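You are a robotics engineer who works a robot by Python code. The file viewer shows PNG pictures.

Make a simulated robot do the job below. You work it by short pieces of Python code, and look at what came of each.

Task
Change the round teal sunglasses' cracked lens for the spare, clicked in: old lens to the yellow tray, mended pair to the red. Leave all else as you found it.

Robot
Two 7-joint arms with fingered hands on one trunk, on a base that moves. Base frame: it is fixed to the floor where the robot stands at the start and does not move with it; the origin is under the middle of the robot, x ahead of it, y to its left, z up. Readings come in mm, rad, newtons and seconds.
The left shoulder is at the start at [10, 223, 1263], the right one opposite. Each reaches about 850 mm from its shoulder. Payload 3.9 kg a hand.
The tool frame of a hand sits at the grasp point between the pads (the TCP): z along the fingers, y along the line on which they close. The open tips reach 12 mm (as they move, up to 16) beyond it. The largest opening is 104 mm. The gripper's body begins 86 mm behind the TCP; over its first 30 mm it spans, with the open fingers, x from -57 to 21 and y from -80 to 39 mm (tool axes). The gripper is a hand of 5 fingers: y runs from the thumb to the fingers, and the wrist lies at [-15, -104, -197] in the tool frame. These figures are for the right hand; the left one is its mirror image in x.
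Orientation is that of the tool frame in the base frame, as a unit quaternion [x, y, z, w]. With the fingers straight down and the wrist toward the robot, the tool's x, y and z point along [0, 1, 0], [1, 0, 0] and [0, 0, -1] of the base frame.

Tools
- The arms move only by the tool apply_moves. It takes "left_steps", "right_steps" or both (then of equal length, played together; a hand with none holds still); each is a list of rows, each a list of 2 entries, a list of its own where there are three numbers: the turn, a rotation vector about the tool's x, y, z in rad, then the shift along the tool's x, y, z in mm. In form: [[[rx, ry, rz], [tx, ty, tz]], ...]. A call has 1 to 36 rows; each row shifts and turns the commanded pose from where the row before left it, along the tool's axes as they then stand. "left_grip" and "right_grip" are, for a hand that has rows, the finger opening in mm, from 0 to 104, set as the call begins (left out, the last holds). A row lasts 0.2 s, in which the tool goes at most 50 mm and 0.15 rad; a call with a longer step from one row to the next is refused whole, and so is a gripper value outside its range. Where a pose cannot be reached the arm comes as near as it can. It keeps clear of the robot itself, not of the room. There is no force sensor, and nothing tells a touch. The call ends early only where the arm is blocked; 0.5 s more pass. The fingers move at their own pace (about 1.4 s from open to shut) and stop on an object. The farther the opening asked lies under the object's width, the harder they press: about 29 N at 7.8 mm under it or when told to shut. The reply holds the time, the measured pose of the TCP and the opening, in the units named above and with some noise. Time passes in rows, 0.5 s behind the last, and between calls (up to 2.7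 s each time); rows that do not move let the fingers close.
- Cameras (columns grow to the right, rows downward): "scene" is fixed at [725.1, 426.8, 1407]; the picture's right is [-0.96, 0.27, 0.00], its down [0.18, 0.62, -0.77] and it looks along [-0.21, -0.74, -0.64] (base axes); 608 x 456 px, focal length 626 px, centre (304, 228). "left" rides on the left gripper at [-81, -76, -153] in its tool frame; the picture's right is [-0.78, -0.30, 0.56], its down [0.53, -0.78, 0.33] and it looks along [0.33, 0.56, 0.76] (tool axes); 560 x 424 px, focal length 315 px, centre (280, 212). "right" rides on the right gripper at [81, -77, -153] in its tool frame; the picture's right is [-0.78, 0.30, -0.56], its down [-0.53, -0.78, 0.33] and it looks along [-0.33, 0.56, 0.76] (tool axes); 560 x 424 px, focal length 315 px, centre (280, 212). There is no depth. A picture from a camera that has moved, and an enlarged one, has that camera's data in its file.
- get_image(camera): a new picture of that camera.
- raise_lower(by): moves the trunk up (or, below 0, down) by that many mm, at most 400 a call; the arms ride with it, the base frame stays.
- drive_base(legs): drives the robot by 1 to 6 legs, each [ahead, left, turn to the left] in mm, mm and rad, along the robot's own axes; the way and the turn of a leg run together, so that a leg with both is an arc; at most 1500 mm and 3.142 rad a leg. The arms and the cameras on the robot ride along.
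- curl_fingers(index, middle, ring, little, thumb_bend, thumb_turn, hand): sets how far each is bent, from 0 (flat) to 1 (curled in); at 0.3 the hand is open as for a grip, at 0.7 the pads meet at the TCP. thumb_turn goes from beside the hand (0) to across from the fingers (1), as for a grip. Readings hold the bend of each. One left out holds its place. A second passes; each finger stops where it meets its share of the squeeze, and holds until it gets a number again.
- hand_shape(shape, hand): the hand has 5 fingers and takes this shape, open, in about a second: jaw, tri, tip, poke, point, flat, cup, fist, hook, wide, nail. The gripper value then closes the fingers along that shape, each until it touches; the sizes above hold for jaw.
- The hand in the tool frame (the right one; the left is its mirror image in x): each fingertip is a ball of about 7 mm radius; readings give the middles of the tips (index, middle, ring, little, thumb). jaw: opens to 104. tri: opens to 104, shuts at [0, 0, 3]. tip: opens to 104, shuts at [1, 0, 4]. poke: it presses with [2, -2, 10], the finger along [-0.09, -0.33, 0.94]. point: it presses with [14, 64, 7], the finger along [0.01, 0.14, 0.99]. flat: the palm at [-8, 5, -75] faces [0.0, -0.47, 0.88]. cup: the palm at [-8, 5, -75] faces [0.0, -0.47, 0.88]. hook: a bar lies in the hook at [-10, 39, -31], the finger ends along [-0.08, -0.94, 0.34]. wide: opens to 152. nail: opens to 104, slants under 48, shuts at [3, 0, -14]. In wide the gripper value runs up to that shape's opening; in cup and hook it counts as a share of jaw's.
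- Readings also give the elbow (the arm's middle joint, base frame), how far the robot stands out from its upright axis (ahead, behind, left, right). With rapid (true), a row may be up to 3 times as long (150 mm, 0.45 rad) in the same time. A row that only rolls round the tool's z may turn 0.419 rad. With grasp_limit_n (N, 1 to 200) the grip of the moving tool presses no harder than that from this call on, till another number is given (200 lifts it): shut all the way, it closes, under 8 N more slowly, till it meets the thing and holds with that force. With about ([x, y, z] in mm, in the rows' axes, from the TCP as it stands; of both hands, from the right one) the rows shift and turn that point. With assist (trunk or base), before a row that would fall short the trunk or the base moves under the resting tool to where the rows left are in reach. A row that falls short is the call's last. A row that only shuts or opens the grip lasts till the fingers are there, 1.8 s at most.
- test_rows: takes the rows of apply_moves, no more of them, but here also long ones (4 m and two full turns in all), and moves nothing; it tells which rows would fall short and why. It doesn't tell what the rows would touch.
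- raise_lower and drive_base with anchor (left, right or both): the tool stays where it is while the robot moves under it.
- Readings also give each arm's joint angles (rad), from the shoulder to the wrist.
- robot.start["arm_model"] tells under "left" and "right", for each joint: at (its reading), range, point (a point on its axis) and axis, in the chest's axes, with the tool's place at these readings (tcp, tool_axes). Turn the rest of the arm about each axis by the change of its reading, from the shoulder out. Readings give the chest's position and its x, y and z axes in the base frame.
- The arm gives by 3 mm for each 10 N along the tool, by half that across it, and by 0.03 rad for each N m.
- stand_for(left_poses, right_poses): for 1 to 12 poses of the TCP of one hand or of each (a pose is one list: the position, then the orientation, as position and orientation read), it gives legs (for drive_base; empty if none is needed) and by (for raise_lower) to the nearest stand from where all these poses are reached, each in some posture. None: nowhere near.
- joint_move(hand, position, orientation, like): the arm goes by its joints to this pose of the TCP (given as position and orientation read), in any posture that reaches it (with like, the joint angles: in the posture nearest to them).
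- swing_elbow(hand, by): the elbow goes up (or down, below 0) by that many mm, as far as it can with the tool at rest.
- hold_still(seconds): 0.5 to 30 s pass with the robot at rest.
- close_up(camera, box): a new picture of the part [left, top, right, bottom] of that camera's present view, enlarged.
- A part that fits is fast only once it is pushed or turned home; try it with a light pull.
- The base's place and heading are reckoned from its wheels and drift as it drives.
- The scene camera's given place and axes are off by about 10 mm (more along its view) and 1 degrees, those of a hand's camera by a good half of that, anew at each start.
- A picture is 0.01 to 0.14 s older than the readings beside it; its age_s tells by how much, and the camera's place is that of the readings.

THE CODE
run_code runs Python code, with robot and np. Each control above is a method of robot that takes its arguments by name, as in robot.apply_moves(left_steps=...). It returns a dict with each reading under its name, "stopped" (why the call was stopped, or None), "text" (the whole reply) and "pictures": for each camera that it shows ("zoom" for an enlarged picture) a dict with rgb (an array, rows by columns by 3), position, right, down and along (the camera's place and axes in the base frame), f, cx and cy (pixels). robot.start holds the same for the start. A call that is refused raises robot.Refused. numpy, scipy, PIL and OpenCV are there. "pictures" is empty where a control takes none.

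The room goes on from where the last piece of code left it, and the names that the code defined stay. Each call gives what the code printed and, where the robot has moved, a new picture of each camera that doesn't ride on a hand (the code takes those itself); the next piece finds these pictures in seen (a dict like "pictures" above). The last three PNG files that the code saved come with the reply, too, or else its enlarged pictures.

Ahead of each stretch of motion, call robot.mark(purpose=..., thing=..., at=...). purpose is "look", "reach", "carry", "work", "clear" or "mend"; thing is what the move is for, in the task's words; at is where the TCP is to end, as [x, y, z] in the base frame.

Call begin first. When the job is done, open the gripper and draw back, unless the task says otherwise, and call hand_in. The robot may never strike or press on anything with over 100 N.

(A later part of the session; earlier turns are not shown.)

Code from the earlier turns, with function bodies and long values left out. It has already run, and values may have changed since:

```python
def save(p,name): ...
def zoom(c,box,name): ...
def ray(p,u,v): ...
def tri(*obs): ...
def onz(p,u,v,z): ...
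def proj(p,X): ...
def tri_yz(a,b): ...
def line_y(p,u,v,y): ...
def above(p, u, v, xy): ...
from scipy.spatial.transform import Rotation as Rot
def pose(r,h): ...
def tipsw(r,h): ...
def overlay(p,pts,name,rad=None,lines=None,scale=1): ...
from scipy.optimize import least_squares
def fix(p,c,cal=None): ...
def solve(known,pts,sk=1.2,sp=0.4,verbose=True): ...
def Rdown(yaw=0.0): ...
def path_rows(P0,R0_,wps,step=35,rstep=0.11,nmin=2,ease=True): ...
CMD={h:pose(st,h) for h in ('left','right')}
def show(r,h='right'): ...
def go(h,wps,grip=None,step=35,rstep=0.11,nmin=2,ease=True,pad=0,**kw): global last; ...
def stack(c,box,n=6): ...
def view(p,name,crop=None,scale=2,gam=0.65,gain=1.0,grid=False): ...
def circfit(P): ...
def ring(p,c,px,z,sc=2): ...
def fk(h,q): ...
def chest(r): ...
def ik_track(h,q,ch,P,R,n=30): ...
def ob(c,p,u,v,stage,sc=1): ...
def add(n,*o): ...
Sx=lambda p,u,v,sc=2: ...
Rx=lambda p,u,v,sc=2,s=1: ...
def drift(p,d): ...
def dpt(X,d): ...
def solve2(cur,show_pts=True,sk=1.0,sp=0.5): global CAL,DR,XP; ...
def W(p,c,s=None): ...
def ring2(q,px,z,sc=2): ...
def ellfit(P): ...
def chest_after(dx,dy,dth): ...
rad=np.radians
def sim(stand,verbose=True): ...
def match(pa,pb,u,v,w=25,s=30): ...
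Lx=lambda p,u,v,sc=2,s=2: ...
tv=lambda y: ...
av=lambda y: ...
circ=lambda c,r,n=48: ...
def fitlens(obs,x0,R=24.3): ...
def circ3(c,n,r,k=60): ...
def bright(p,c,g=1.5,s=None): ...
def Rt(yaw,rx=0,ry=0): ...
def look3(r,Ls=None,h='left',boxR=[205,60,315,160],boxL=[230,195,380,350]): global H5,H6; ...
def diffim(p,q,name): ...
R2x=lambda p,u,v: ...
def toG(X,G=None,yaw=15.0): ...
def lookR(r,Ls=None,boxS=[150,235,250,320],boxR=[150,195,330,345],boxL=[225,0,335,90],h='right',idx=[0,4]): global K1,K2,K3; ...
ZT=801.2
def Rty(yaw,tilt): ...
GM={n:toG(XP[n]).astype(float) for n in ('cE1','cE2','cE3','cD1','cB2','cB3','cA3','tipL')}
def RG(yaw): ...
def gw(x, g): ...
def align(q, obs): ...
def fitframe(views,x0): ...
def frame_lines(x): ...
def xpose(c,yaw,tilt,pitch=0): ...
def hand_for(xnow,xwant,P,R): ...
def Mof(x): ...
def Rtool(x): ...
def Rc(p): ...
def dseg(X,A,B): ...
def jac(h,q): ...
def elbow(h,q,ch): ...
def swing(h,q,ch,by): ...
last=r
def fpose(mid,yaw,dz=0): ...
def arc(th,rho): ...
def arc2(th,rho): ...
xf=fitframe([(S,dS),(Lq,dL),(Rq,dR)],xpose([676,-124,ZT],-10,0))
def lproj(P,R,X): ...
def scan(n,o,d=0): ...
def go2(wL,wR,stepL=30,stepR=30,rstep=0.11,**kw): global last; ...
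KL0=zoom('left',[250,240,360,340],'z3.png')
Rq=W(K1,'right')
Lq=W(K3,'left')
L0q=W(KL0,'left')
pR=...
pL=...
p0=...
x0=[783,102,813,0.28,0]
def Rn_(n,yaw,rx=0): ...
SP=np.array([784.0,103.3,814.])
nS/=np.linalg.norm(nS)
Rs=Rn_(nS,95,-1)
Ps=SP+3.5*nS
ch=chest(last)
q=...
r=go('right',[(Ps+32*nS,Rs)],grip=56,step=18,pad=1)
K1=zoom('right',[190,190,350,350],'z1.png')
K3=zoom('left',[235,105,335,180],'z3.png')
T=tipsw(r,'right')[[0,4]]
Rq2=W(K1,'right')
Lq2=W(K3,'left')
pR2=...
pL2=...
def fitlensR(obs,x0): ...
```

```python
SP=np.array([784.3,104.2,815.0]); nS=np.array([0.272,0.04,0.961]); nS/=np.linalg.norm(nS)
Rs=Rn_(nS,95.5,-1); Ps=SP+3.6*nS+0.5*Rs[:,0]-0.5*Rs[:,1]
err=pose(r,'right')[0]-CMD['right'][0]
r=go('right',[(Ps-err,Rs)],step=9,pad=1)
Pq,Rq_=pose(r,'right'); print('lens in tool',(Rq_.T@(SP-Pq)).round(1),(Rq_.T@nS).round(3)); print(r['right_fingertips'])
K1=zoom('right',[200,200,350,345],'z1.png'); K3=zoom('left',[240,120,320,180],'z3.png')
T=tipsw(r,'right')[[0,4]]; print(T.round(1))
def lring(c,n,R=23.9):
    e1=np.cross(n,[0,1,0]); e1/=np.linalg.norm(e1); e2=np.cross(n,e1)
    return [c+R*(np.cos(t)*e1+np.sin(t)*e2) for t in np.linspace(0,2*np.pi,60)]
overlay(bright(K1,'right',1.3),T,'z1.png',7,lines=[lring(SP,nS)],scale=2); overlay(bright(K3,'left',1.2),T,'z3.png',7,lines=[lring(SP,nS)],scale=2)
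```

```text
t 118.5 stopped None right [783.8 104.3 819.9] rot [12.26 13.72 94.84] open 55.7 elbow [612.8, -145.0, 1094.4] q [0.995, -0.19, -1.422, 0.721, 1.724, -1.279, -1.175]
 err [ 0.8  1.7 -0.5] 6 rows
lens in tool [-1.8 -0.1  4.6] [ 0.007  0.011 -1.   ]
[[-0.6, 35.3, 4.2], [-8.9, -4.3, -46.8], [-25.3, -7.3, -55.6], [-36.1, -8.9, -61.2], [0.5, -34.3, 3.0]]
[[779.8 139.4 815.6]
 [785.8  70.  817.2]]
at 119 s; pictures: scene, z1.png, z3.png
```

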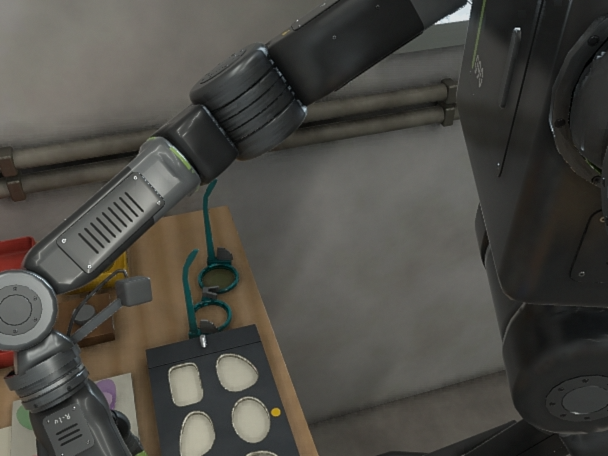

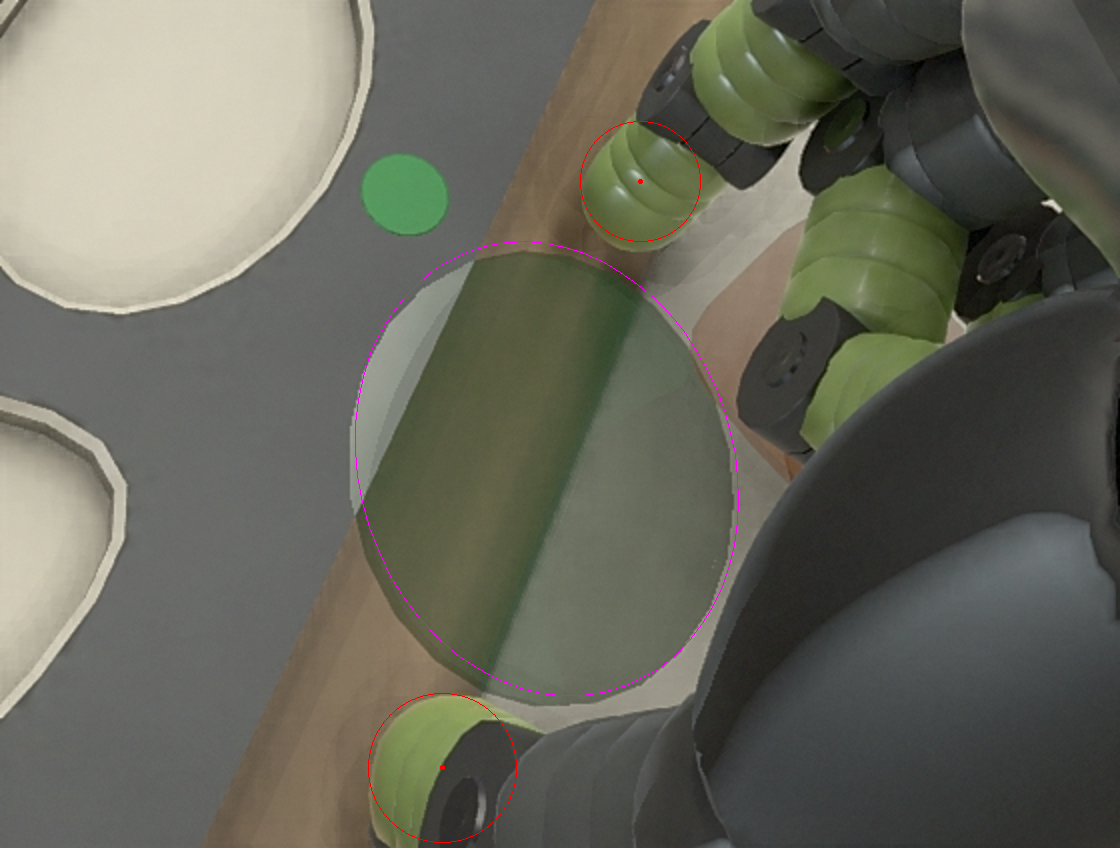

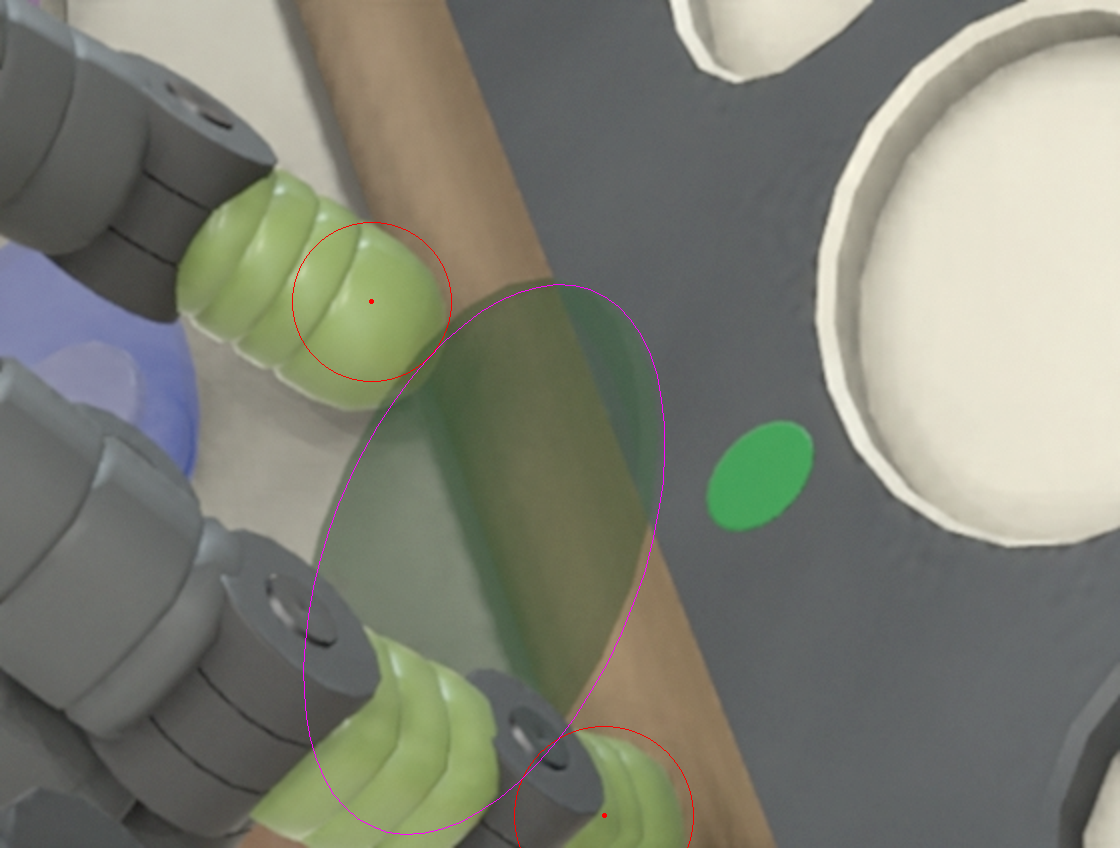

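```python
P=CMD['right'][0]-1.3*Rs[:,0]+0.7*Rs[:,2]
r=go('right',[(P,Rs)],grip=52,nmin=1,pad=1,grasp_limit_n=2.5)
Pq,Rq_=pose(r,'right'); print('lens in tool',(Rq_.T@(SP-Pq)).round(1),(Rq_.T@nS).round(3)); print(r['right_fingertips'])
K1=zoom('right',[200,200,350,345],'z1.png'); K3=zoom('left',[240,125,320,185],'z3.png')
T=tipsw(r,'right')[[0,4]]; print(T.round(1))
overlay(bright(K1,'right',1.3),T,'z1.png',7,lines=[lring(SP,nS)],scale=2); overlay(bright(K3,'left',1.2),T,'z3.png',7,lines=[lring(SP,nS)],scale=2)
```

```text
t 119.4 stopped None right [784.3 104.1 817.8] rot [12.16 13.81 94.73] open 52.5 elbow [615.1, -141.9, 1094.2] q [0.997, -0.194, -1.422, 0.712, 1.723, -1.281, -1.178]
 err [ 0.2  1.4 -1.5] 2 rows
lens in tool [-0.8  0.1  2.7] [ 0.007  0.01  -1.   ]
[[0.0, 32.3, 4.8], [-8.9, -4.3, -46.8], [-25.3, -7.3, -55.6], [-36.1, -8.9, -61.2], [0.7, -34.0, 3.1]]
[[779.9 136.1 813.1]
 [786.   70.1 815.2]]
at 119 s; pictures: scene, z1.png, z3.png
```

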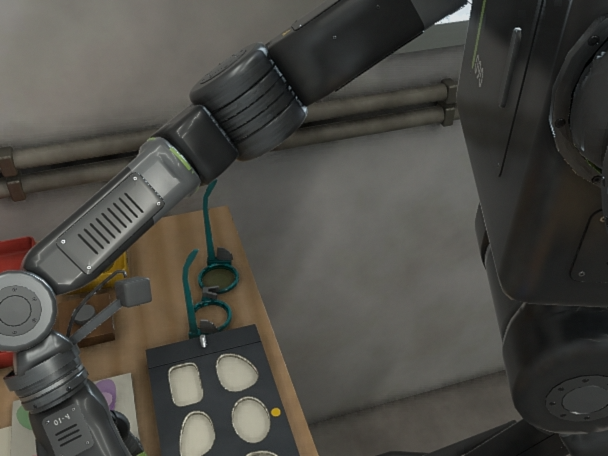

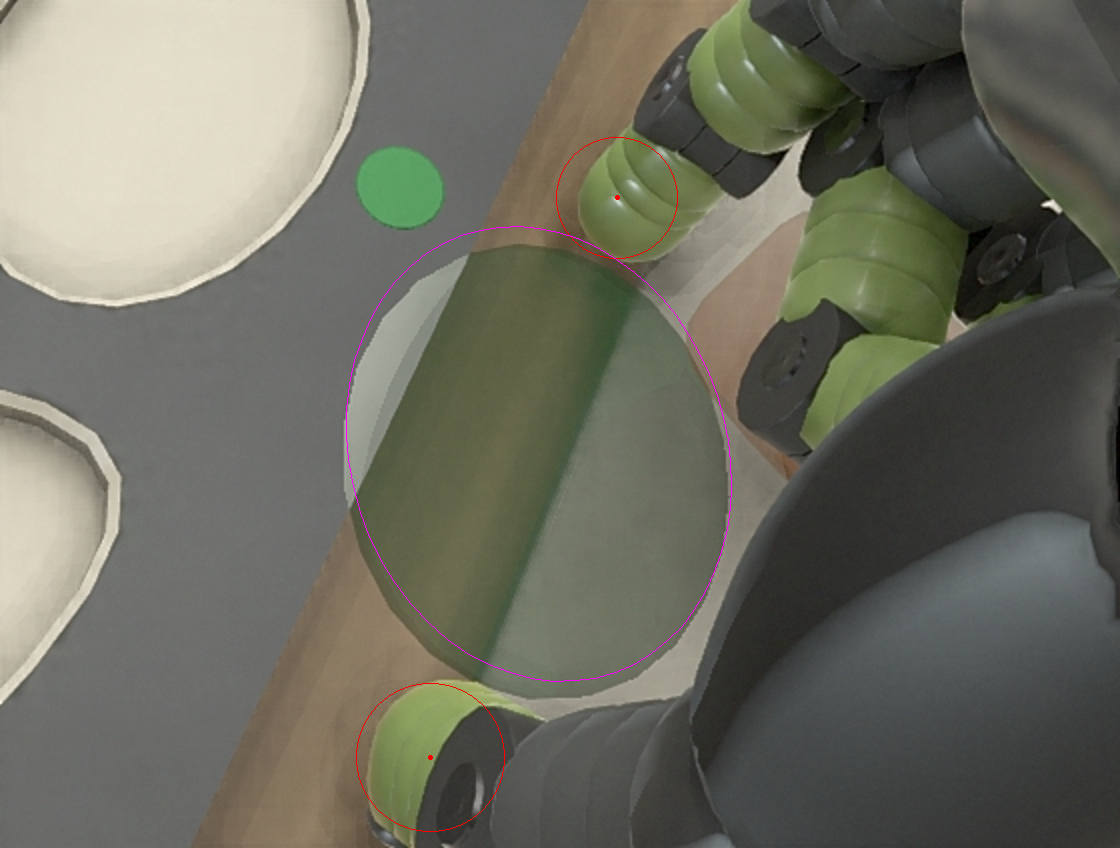

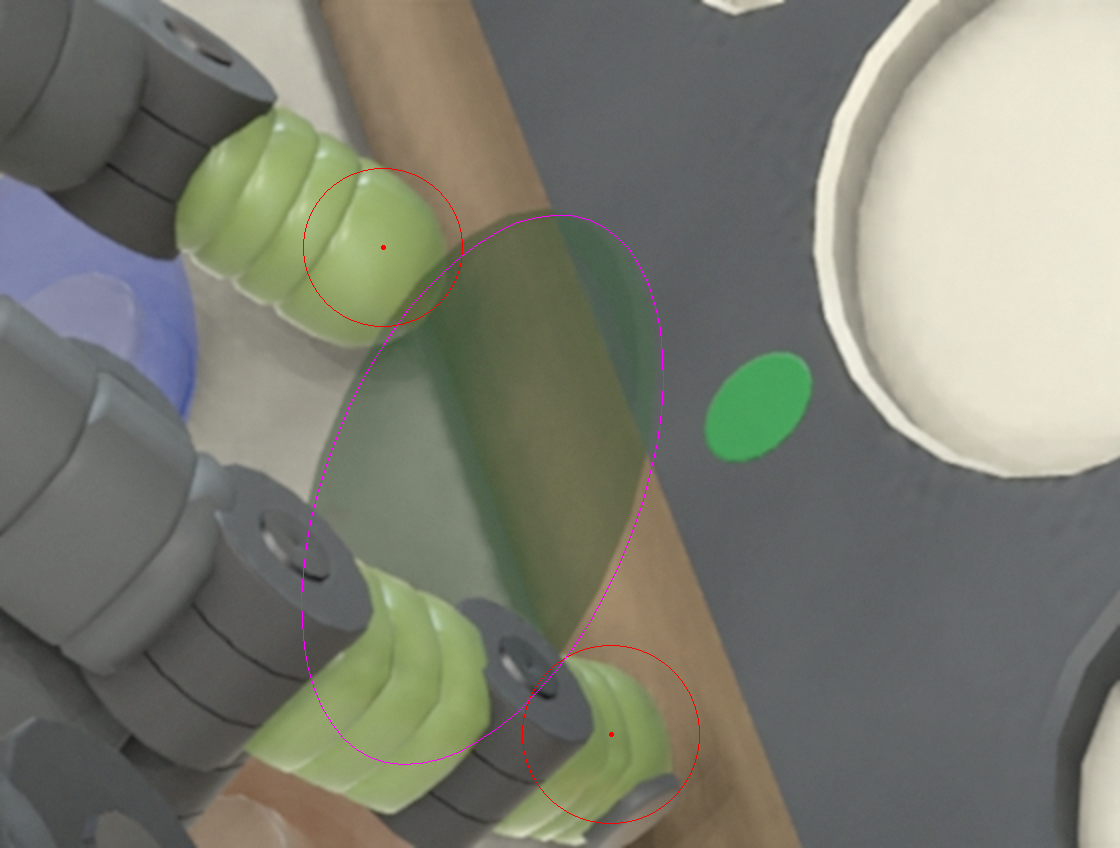

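```python
Rq3=W(K1,'right'); Lq3=W(K3,'left')
pR3=[(520,244),(468,253),(420,280),(380,320),(352,380),(345,440),(349,505),(365,560),(395,615),(440,660),(485,685),(550,699),(610,690),(660,655),(695,605),(720,545),(728,480),(718,415),(690,345),(640,285),(580,252)]
pL3=[(548,209),(600,222),(640,270),(661,340),(660,410),(645,480),(615,565),(575,640),(308,505),(325,440),(360,365),(405,305),(450,258),(500,222)]
c,n,R_,sd=fitlensR([(Rq3,pR3),(Lq3,pL3)],x0); print(c,n,R_,sd)
ti=tri((Rq3,636/2,205/2),(Lq3,580/2,745/2)); th=tri((Rq3,443/2,755/2),(Lq3,365/2,263/2)); print(ti,th)
Rl=Rn_(n,95)
print('index rel lens',(Rl.T@(ti[0]-c)).round(1),'thumb',(Rl.T@(th[0]-c)).round(1))
print('size-based',fitlens([(Rq3,pR3)],x0,23.9))
```

```text
[784.7 102.7 814.5] [0.264 0.044 0.964] 23.94 0.44
(array([782.2, 136. , 813.9]), [0.1, 0.1]) (array([787.5,  70.8, 815.5]), [0.5, 0.5])
index rel lens [-0.6 33.4 -0.2] thumb [  0.3 -32.   -0.3]
size-based (array([785.2, 103.5, 812. ]), array([ 0.297, -0.038,  0.954]), np.float64(17.4), np.float64(0.16))
at 119 s; pictures: none, as the robot has not moved
```

```python
r=go('right',[CMD['right']],grip=43,nmin=1,pad=3,grasp_limit_n=2.5)
print(r['right_fingertips'])
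K1=zoom('right',[200,200,350,345],'z1.png'); K3=zoom('left',[240,125,320,185],'z3.png')
T=tipsw(r,'right')[[0,4]]; print(T.round(1))
overlay(bright(K1,'right',1.3),T,'z1.png',7,lines=[lring(c,n)],scale=2); overlay(bright(K3,'left',1.2),T,'z3.png',7,lines=[lring(c,n)],scale=2)
```

```text
t 120.7 stopped None right [785.1 103.5 817.4] rot [11.71 13.36 94.78] open 44.9 elbow [610.1, -145.3, 1093.3] q [0.997, -0.188, -1.422, 0.724, 1.717, -1.272, -1.175]
 err [ 1.   0.8 -1.9] 4 rows
[[0.6, 29.1, 4.0], [-8.5, -4.3, -52.5], [-25.1, -7.2, -59.7], [-36.5, -7.5, -64.5], [1.3, -31.3, 3.5]]
[[780.7 132.3 813.6]
 [785.9  72.1 814.5]]
at 121 s; pictures: scene, z1.png, z3.png
```

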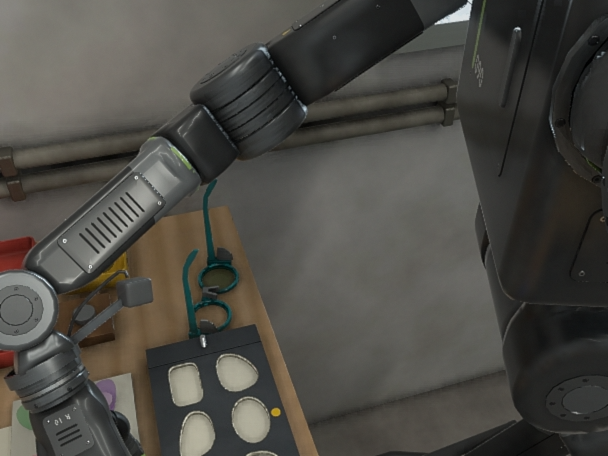

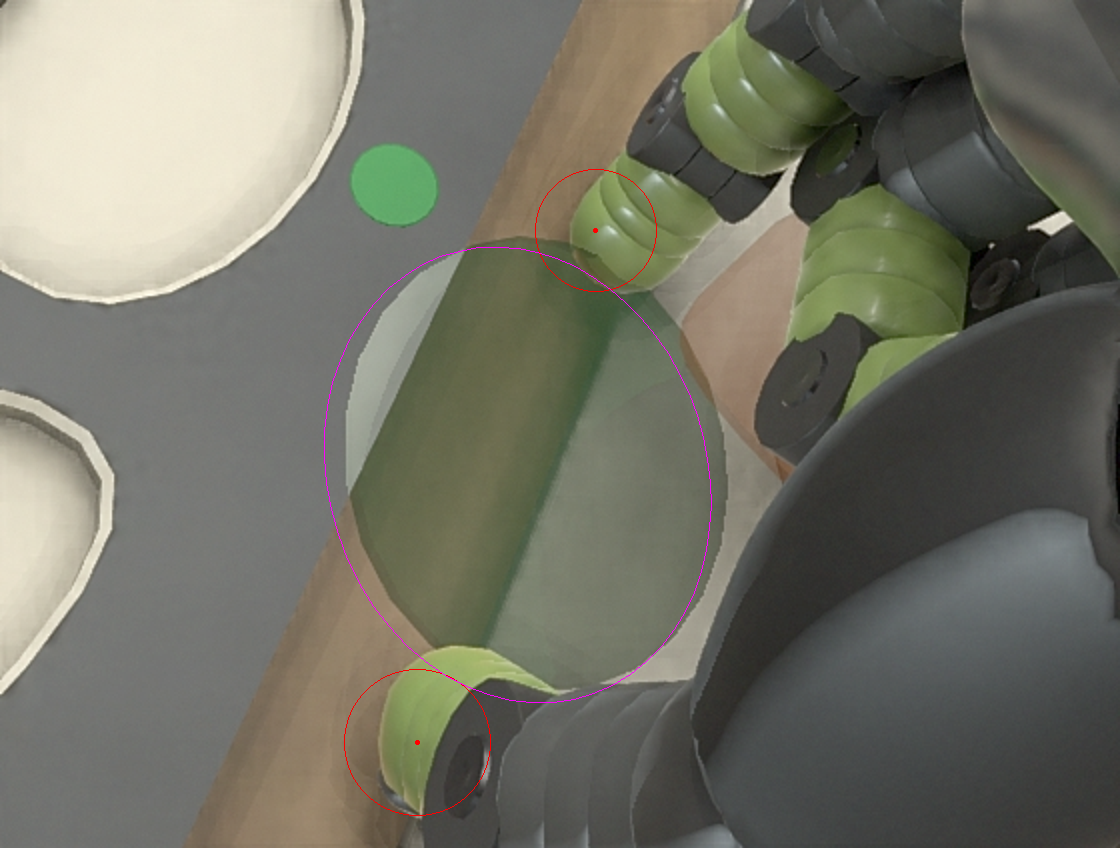

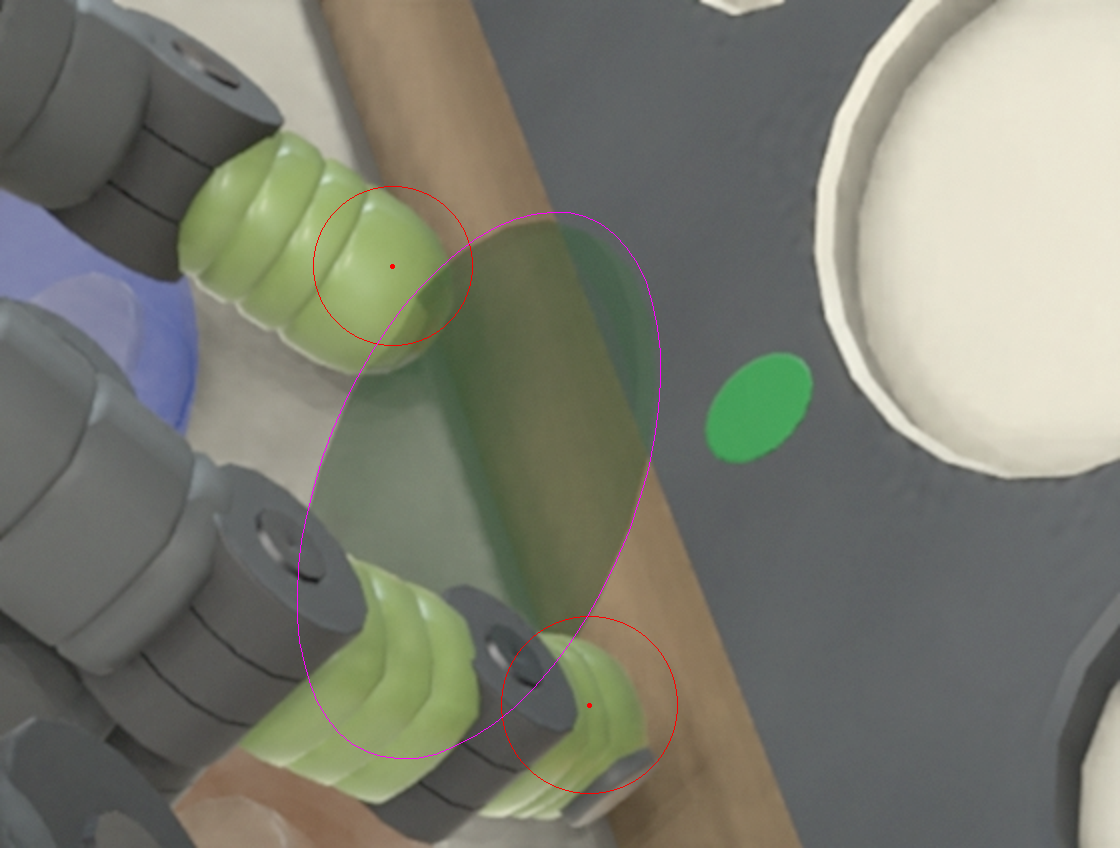

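```python
robot.mark(purpose='carry',thing='spare lens to the empty rim',at=[688,-123,815])
P=CMD['right'][0]
r=go('right',[(P+[-3.5,-4.5,4.5],Rs),(P+[-7,-9,14],Rs),(P+[-9,-12,30],Rs)],step=6,pad=0)
print(r['right_fingertips'])
K1=zoom('right',[200,200,350,345],'z1.png'); K3=zoom('left',[230,100,320,168],'z3.png')
view(K1,'z1.png',gam=0.7,gain=1.3); view(K3,'z3.png',gam=0.7,gain=1.2)
```

```text
t 122.7 stopped None right [774.9  91.6 848.1] rot [11.81 13.09 95.02] open 43.9 elbow [613.0, -184.3, 1103.3] q [1.052, -0.077, -1.484, 0.939, 1.784, -1.248, -1.063]
 err [-0.2  0.9 -1.2] 8 rows
[[0.6, 29.1, 4.0], [-8.5, -4.3, -52.5], [-25.3, -6.1, -60.4], [-36.5, -7.5, -64.5], [0.8, -30.3, 3.7]]
at 123 s; pictures: scene, z1.png, z3.png
```

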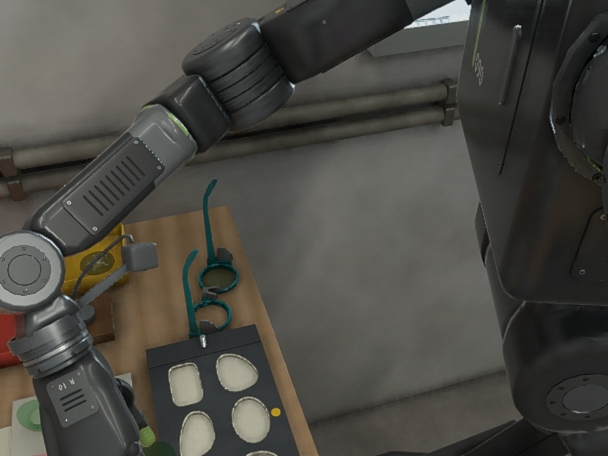

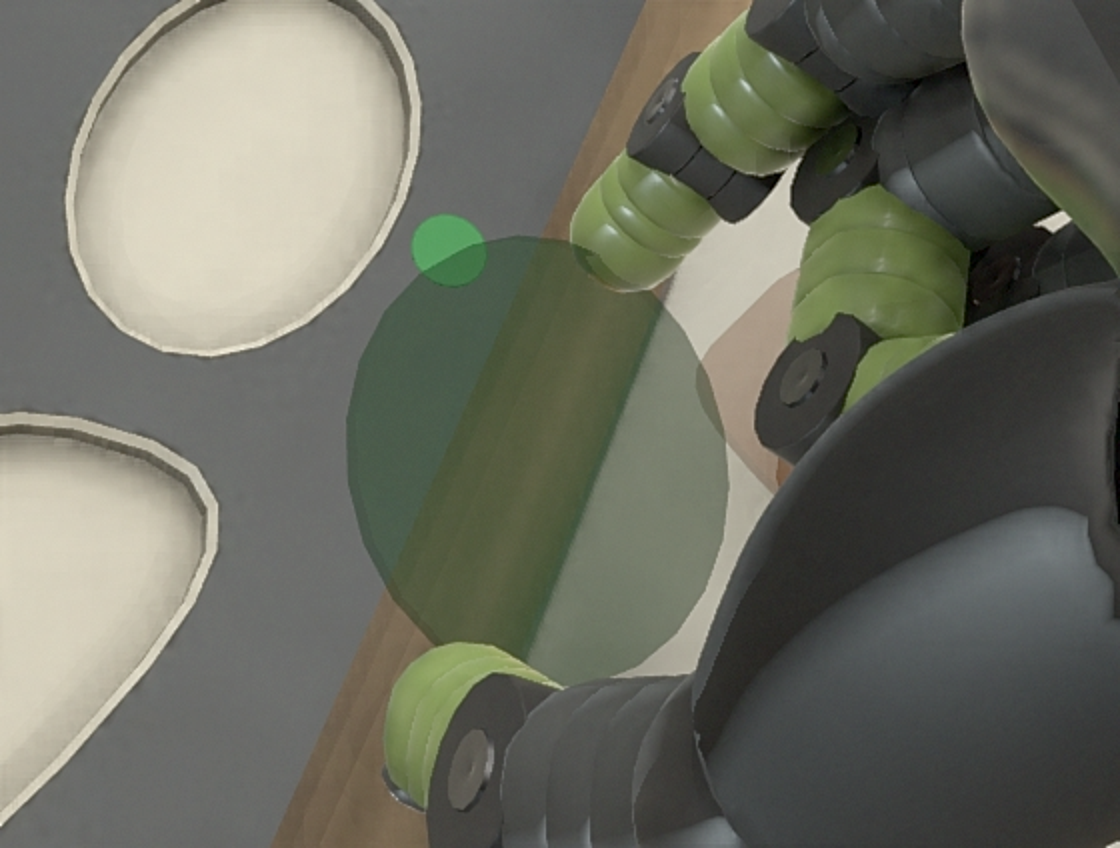

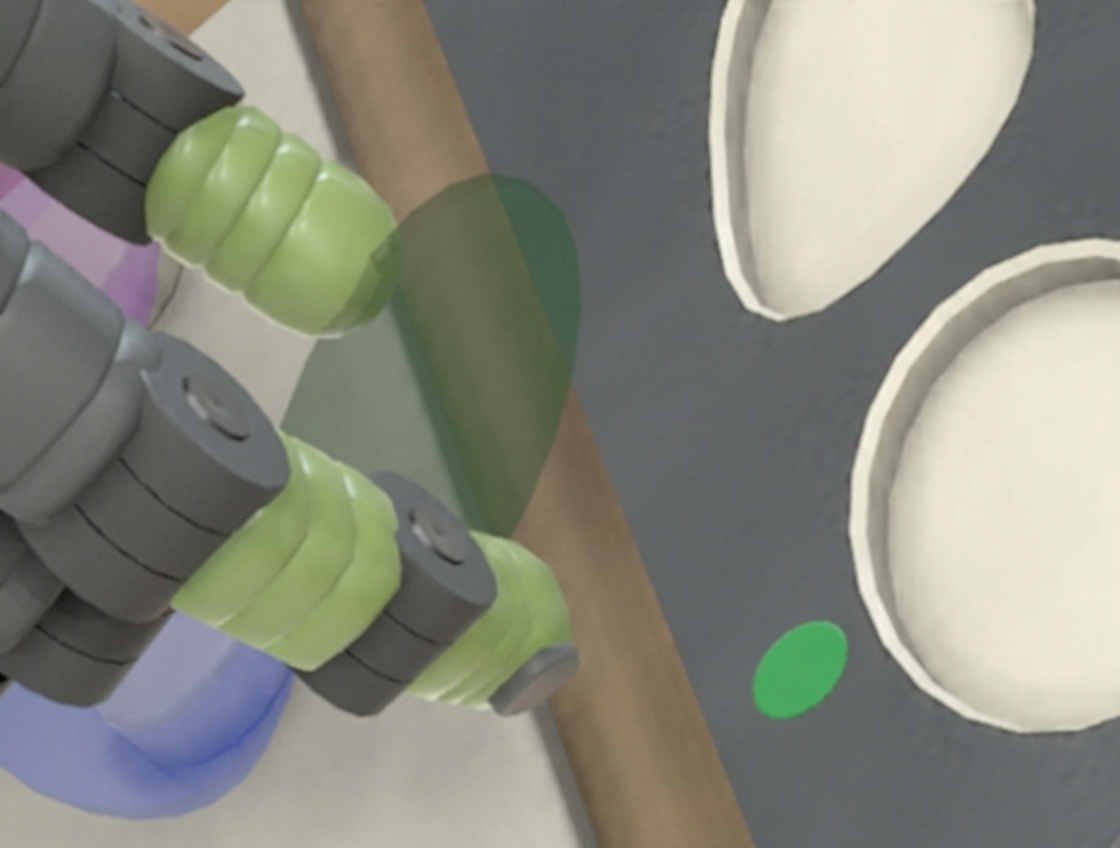

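```python
KH=K1  # the spare in the hand
ch=chest(last); FY=-18.6; cF=np.array([688,-123.2,ZT])
wa=[(np.array([790,50,895.]),Rt(78,-1,11)),(np.array([803,-10,925.]),Rt(55,-1,6))]
wb=[(np.array([800,-85,915.]),Rt(22,-1,2)),(cF+95*tv(FY)-18*av(FY)+[0,0,85],Rt(-12,-1)),(cF+30*tv(FY)-14*av(FY)+[0,0,58],Rt(FY,-1)),(cF-4*av(FY)+[0,0,36],Rt(FY,-1))]
q=last['right_joint angles']
for w in wa:
    q,e,el,wr=ik_track('right',q,ch,*w,16); print(w[0].round(1),q.round(2),el.round(),wr.round())
for by in (0,-80,-110,-130):
    qq=swing('right',q,ch,by) if by else q; print(by,qq.round(2),elbow('right',qq,ch).round())
    for w in wb:
        qq,e,el,wr=ik_track('right',qq,ch,*w,16); print('    ',w[0].round(),qq.round(2),el.round(),round(dseg(gw(xf,GM['tipL']),el,wr)),round(dseg(gw(xf,GM['tipR']),el,wr)))
```

```text
[790.  50. 895.] [ 1.1   0.19 -1.46  1.33  1.68 -1.04 -0.68] [ 595. -268. 1120.] [ 818.  -66. 1084.]
[803. -10. 925.] [ 1.15  0.43 -1.48  1.64  1.38 -0.86 -0.14] [ 559. -335. 1143.] [ 770. -119. 1118.]
0 [ 1.15  0.43 -1.48  1.64  1.38 -0.86 -0.14] [ 559. -335. 1143.]
     [800. -85. 915.] [ 1.05  0.61 -1.43  1.88  0.77 -0.96  0.65] [ 508. -372. 1129.] 174 168
     [ 772. -171.  886.] [ 0.88  0.71 -1.35  1.99  0.39 -1.26  1.2 ] [ 459. -385. 1102.] 157 140
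     [ 712. -146.  859.] [ 0.74  0.71 -1.41  2.13  0.18 -1.42  1.41] [ 435. -376. 1074.] 145 142
     [ 687. -127.  837.] [ 0.67  0.69 -1.46  2.14  0.08 -1.44  1.46] [ 426. -367. 1058.] 145 149
-80 [ 0.84  0.34 -1.04  1.64  1.15 -1.18 -0.26] [ 531. -296. 1062.]
     [800. -85. 915.] [ 0.69  0.49 -0.97  1.88  0.67 -1.2   0.35] [ 474. -326. 1043.] 173 142
     [ 772. -171.  886.] [ 0.5   0.56 -0.87  1.99  0.26 -1.38  0.84] [ 419. -331. 1020.] 157 130
     [ 712. -146.  859.] [ 0.33  0.57 -0.92  2.13  0.05 -1.46  1.02] [ 376. -317. 1000.] 145 143
     [ 687. -127.  837.] [ 0.25  0.56 -0.98  2.14 -0.06 -1.44  1.07] [ 357. -308.  991.] 145 153
-110 [ 0.72  0.25 -0.86  1.64  1.04 -1.32 -0.33] [ 520. -267. 1032.]
     [800. -85. 915.] [ 0.55  0.38 -0.78  1.88  0.6  -1.3   0.2 ] [ 462. -290. 1009.] 169 130
     [ 772. -171.  886.] [ 0.35  0.43 -0.67  1.99  0.19 -1.42  0.65] [ 404. -287.  986.] 157 125
     [ 712. -146.  859.] [ 0.16  0.44 -0.72  2.13 -0.03 -1.46  0.81] [ 352. -270.  969.] 145 144
     [ 687. -127.  837.] [ 0.08  0.44 -0.77  2.14 -0.13 -1.43  0.86] [ 328. -261.  965.] 145 156
-130 [ 0.63  0.17 -0.73  1.64  0.95 -1.42 -0.4 ] [ 513. -238. 1012.]
     [800. -85. 915.] [ 0.46  0.28 -0.64  1.88  0.54 -1.38  0.07] [ 454. -255.  987.] 163 124
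     [ 772. -171.  886.] [ 0.26  0.3  -0.52  1.99  0.11 -1.44  0.48] [ 397. -246.  965.] 157 124
     [ 712. -146.  859.] [ 0.06  0.3  -0.57  2.13 -0.1  -1.45  0.63] [ 337. -223.  951.] 145 146
     [ 687. -127.  837.] [-0.04  0.31 -0.62  2.14 -0.18 -1.4   0.68] [ 309. -214.  949.] 145 156
at 123 s; pictures: none, as the robot has not moved
```

```python
q=last['right_joint angles']
for by in (-60,-80,-95):
    qq=swing('right',q,ch,by); el=elbow('right',qq,ch); wr=ch[0]+ch[1]@fk('right',qq)[2][5]; print(by,qq.round(2),el.round(),round(dseg(gw(xf,GM['tipL']),el,wr)))
    for w in wa+wb:
        qq,e,el,wr=ik_track('right',qq,ch,*w,16); print('    ',w[0].round(),qq.round(2),el.round(),round(dseg(gw(xf,GM['tipL']),el,wr)),round(dseg(gw(xf,GM['tipR']),el,wr)))
```

```text
-60 [ 0.77 -0.19 -0.88  0.94  1.16 -1.57 -1.1 ] [ 578. -133. 1045.] 95
     [790.  50. 895.] [ 0.69 -0.01 -0.78  1.33  1.1  -1.52 -0.77] [ 547. -187. 1022.] 114 114
     [803. -10. 925.] [ 0.61  0.14 -0.68  1.64  0.91 -1.46 -0.43] [ 510. -227. 1006.] 148 114
     [800. -85. 915.] [ 0.43  0.24 -0.59  1.88  0.51 -1.41  0.02] [ 452. -242.  980.] 161 123
     [ 772. -171.  886.] [ 0.23  0.26 -0.48  1.99  0.09 -1.45  0.43] [ 395. -230.  959.] 156 124
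     [ 712. -146.  859.] [ 0.02  0.25 -0.53  2.13 -0.12 -1.45  0.57] [ 333. -206.  946.] 145 147
     [ 687. -127.  837.] [-0.07  0.26 -0.57  2.14 -0.2  -1.39  0.62] [ 304. -196.  946.] 145 156
-80 [ 0.67 -0.3  -0.61  0.94  0.86 -1.71 -1.18] [ 564.  -97. 1032.] 94
     [790.  50. 895.] [ 0.57 -0.18 -0.5   1.33  0.81 -1.71 -0.91] [ 533. -128. 1003.] 100 137
     [803. -10. 925.] [ 0.47 -0.09 -0.4   1.64  0.66 -1.66 -0.63] [ 501. -149.  982.] 127 127
     [800. -85. 915.] [ 0.29 -0.04 -0.32  1.88  0.31 -1.55 -0.29] [ 446. -147.  957.] 146 132
     [ 772. -171.  886.] [ 0.12 -0.07 -0.21  1.99 -0.08 -1.45  0.05] [ 397. -124.  943.] 150 130
     [ 712. -146.  859.] [-0.12 -0.09 -0.27  2.13 -0.25 -1.37  0.17] [327. -89. 939.] 145 148
     [ 687. -127.  837.] [-0.24 -0.09 -0.31  2.14 -0.3  -1.28  0.21] [291. -77. 944.] 145 156
-95 [ 0.67 -0.3  -0.61  0.94  0.86 -1.71 -1.18] [ 564.  -97. 1032.] 94
     [790.  50. 895.] [ 0.57 -0.18 -0.5   1.33  0.81 -1.71 -0.91] [ 533. -128. 1003.] 100 137
     [803. -10. 925.] [ 0.47 -0.09 -0.4   1.64  0.66 -1.66 -0.63] [ 501. -149.  982.] 127 127
     [800. -85. 915.] [ 0.29 -0.04 -0.32  1.88  0.31 -1.55 -0.29] [ 446. -147.  957.] 146 132
     [ 772. -171.  886.] [ 0.12 -0.07 -0.21  1.99 -0.08 -1.45  0.05] [ 397. -124.  943.] 150 130
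     [ 712. -146.  859.] [-0.12 -0.09 -0.27  2.13 -0.25 -1.37  0.17] [327. -89. 939.] 145 148
     [ 687. -127.  837.] [-0.24 -0.09 -0.31  2.14 -0.3  -1.28  0.21] [291. -77. 944.] 145 156
at 123 s; pictures: none, as the robot has not moved
```

```python
r=robot.swing_elbow(hand='right',by=-62); last=r; show(r)
if r['stopped'] is None and r['right_opening']>42.5:
    r=go('right',wa,step=24,rstep=0.1)
print(r['right_fingertips'])
K1=zoom('right',[200,200,350,345],'z1.png'); view(K1,'z1.png',gam=0.7,gain=1.3)
```

```text
t 124.2 stopped None right [775.   92.1 848.1] rot [11.99 13.27 94.88] open 43.8 elbow [576.2, -136.1, 1044.0] q [0.771, -0.195, -0.876, 0.935, 1.157, -1.574, -1.098]
t 126.7 stopped None right [804.3  -6.5 925. ] rot [ 5.73  2.02 55.22] open 43.8 elbow [522.0, -268.7, 1031.0] q [0.731, 0.251, -0.878, 1.637, 1.045, -1.312, -0.323]
 err [1.3 3.5 0. ] 10 rows
[[0.6, 29.1, 4.0], [-8.5, -4.3, -52.5], [-25.3, -6.1, -60.4], [-36.5, -7.5, -64.5], [0.8, -30.3, 3.7]]
at 127 s; pictures: scene, z1.png
```

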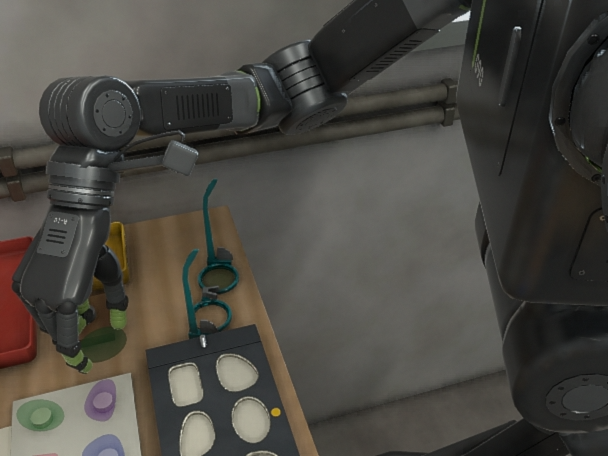

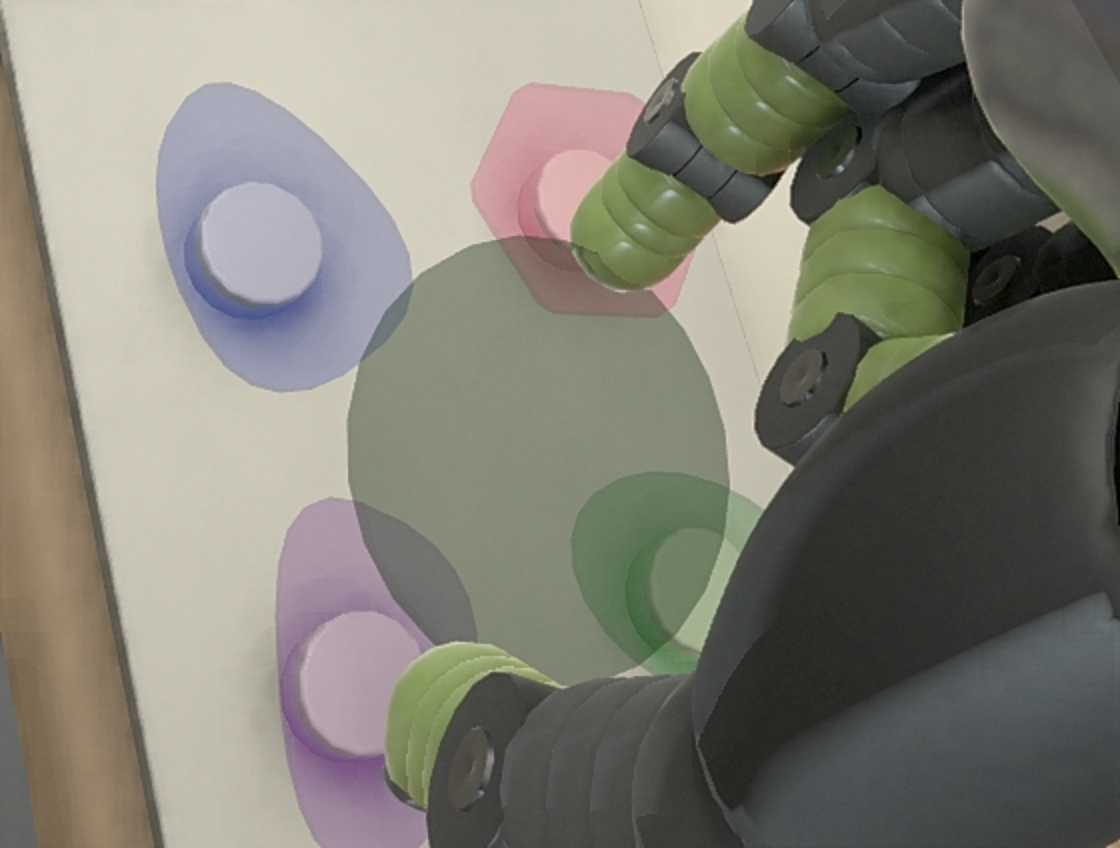

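```python
r=robot.swing_elbow(hand='right',by=-40); last=r; show(r)
if r['stopped'] is None and r['right_opening']>42.5 and r['right_elbow'][1]>-225:
    r=go('right',wb[:2],step=26,rstep=0.11)
print(r['right_fingertips'])
K1=zoom('right',[200,200,350,345],'z1.png'); view(K1,'z1.png',gam=0.7,gain=1.3)
```

```text
t 127.9 stopped None right [803.4  -8.6 925.5] rot [ 5.73  2.02 55.22] open 43.8 elbow [511.0, -205.4, 995.6] q [0.562, 0.07, -0.599, 1.635, 0.84, -1.525, -0.485]
t 131.8 stopped None right [ 774.3 -170.1  886.1] rot [ -0.41  -1.06 -11.77] open 43.8 elbow [398.8, -241.9, 960.8] q [0.262, 0.283, -0.518, 1.979, 0.101, -1.45, 0.464]
 err [ 2.   0.5 -0.1] 14 rows
[[0.6, 29.1, 4.0], [-8.5, -4.3, -52.5], [-25.3, -6.1, -60.4], [-36.5, -7.5, -64.5], [0.8, -30.3, 3.7]]
at 132 s; pictures: scene, z1.png
```

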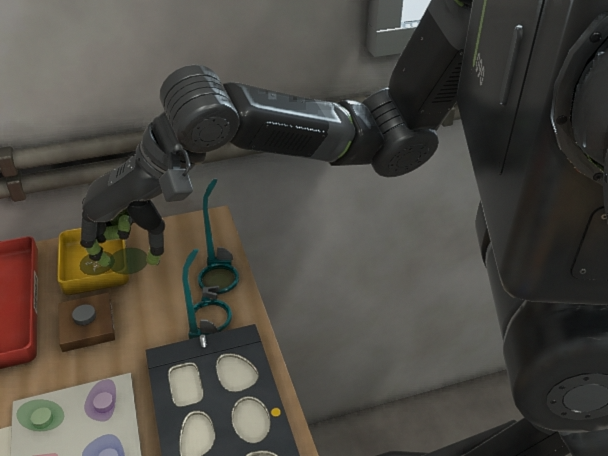

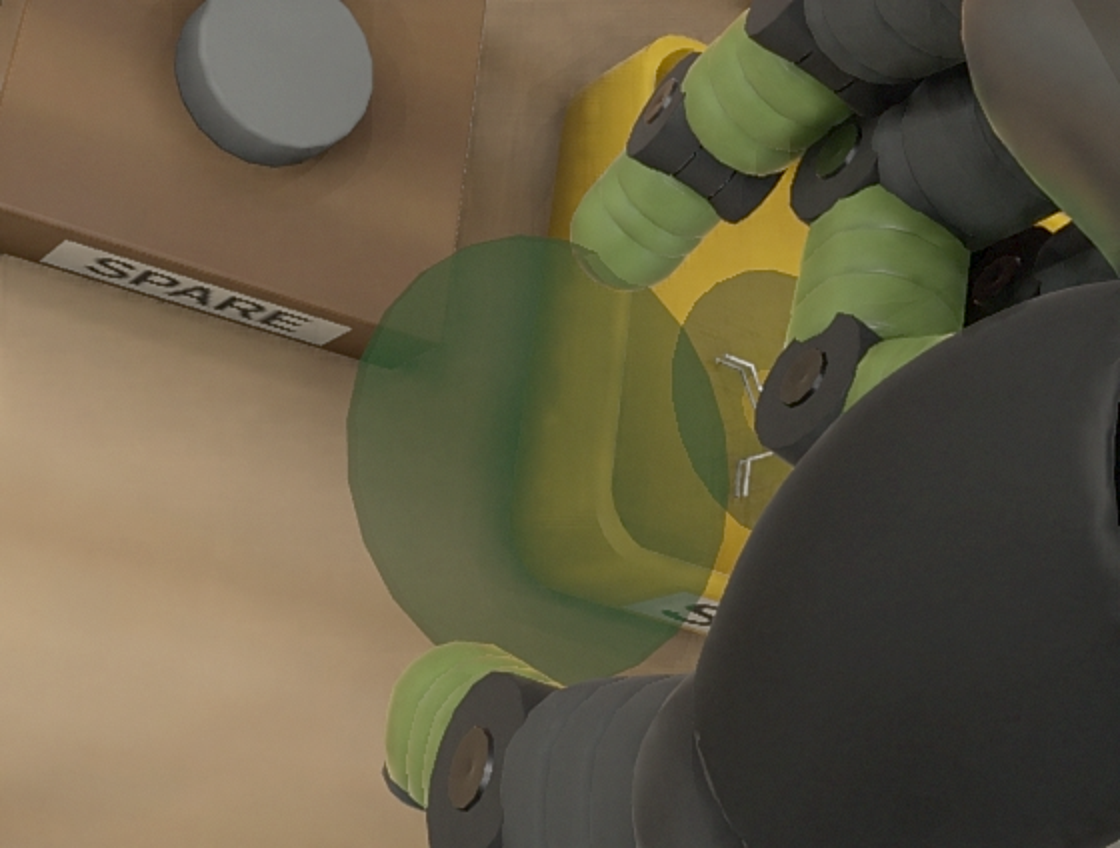

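```python
Pq,Rq_=pose(r,'right'); Xl=Pq+Rq_@np.array([0,0,3.7])
gl=robot.get_image(camera='left')['pictures']['left']; uv=proj(W(gl,'left'),Xl); print(uv, gl['position'])
d=Xl-W(gl,'left')['position']; print('elev',np.degrees(np.arcsin(-d[2]/np.linalg.norm(d))),np.linalg.norm(d))
u,v=[int(x) for x in uv]; v=max(v,30)
K3=zoom('left',[u-40,v-30,u+40,v+30],'z3.png'); view(K3,'z3.png',gam=0.8,gain=1.1)
K2=zoom('scene',[80,225,180,300],'z2.png'); view(K2,'z2.png',gam=0.7,gain=1.4)
K6=zoom('scene',[165,265,265,340],'z1.png'); view(K6,'z1.png',gam=0.7,gain=1.4)
```

```text
[218.49425492  17.86083983] [ 680.4  381.8 1039.7]
elev 15.935209637120655 580.8980133739236
at 132 s; pictures: z3.png, z2.png, z1.png
```

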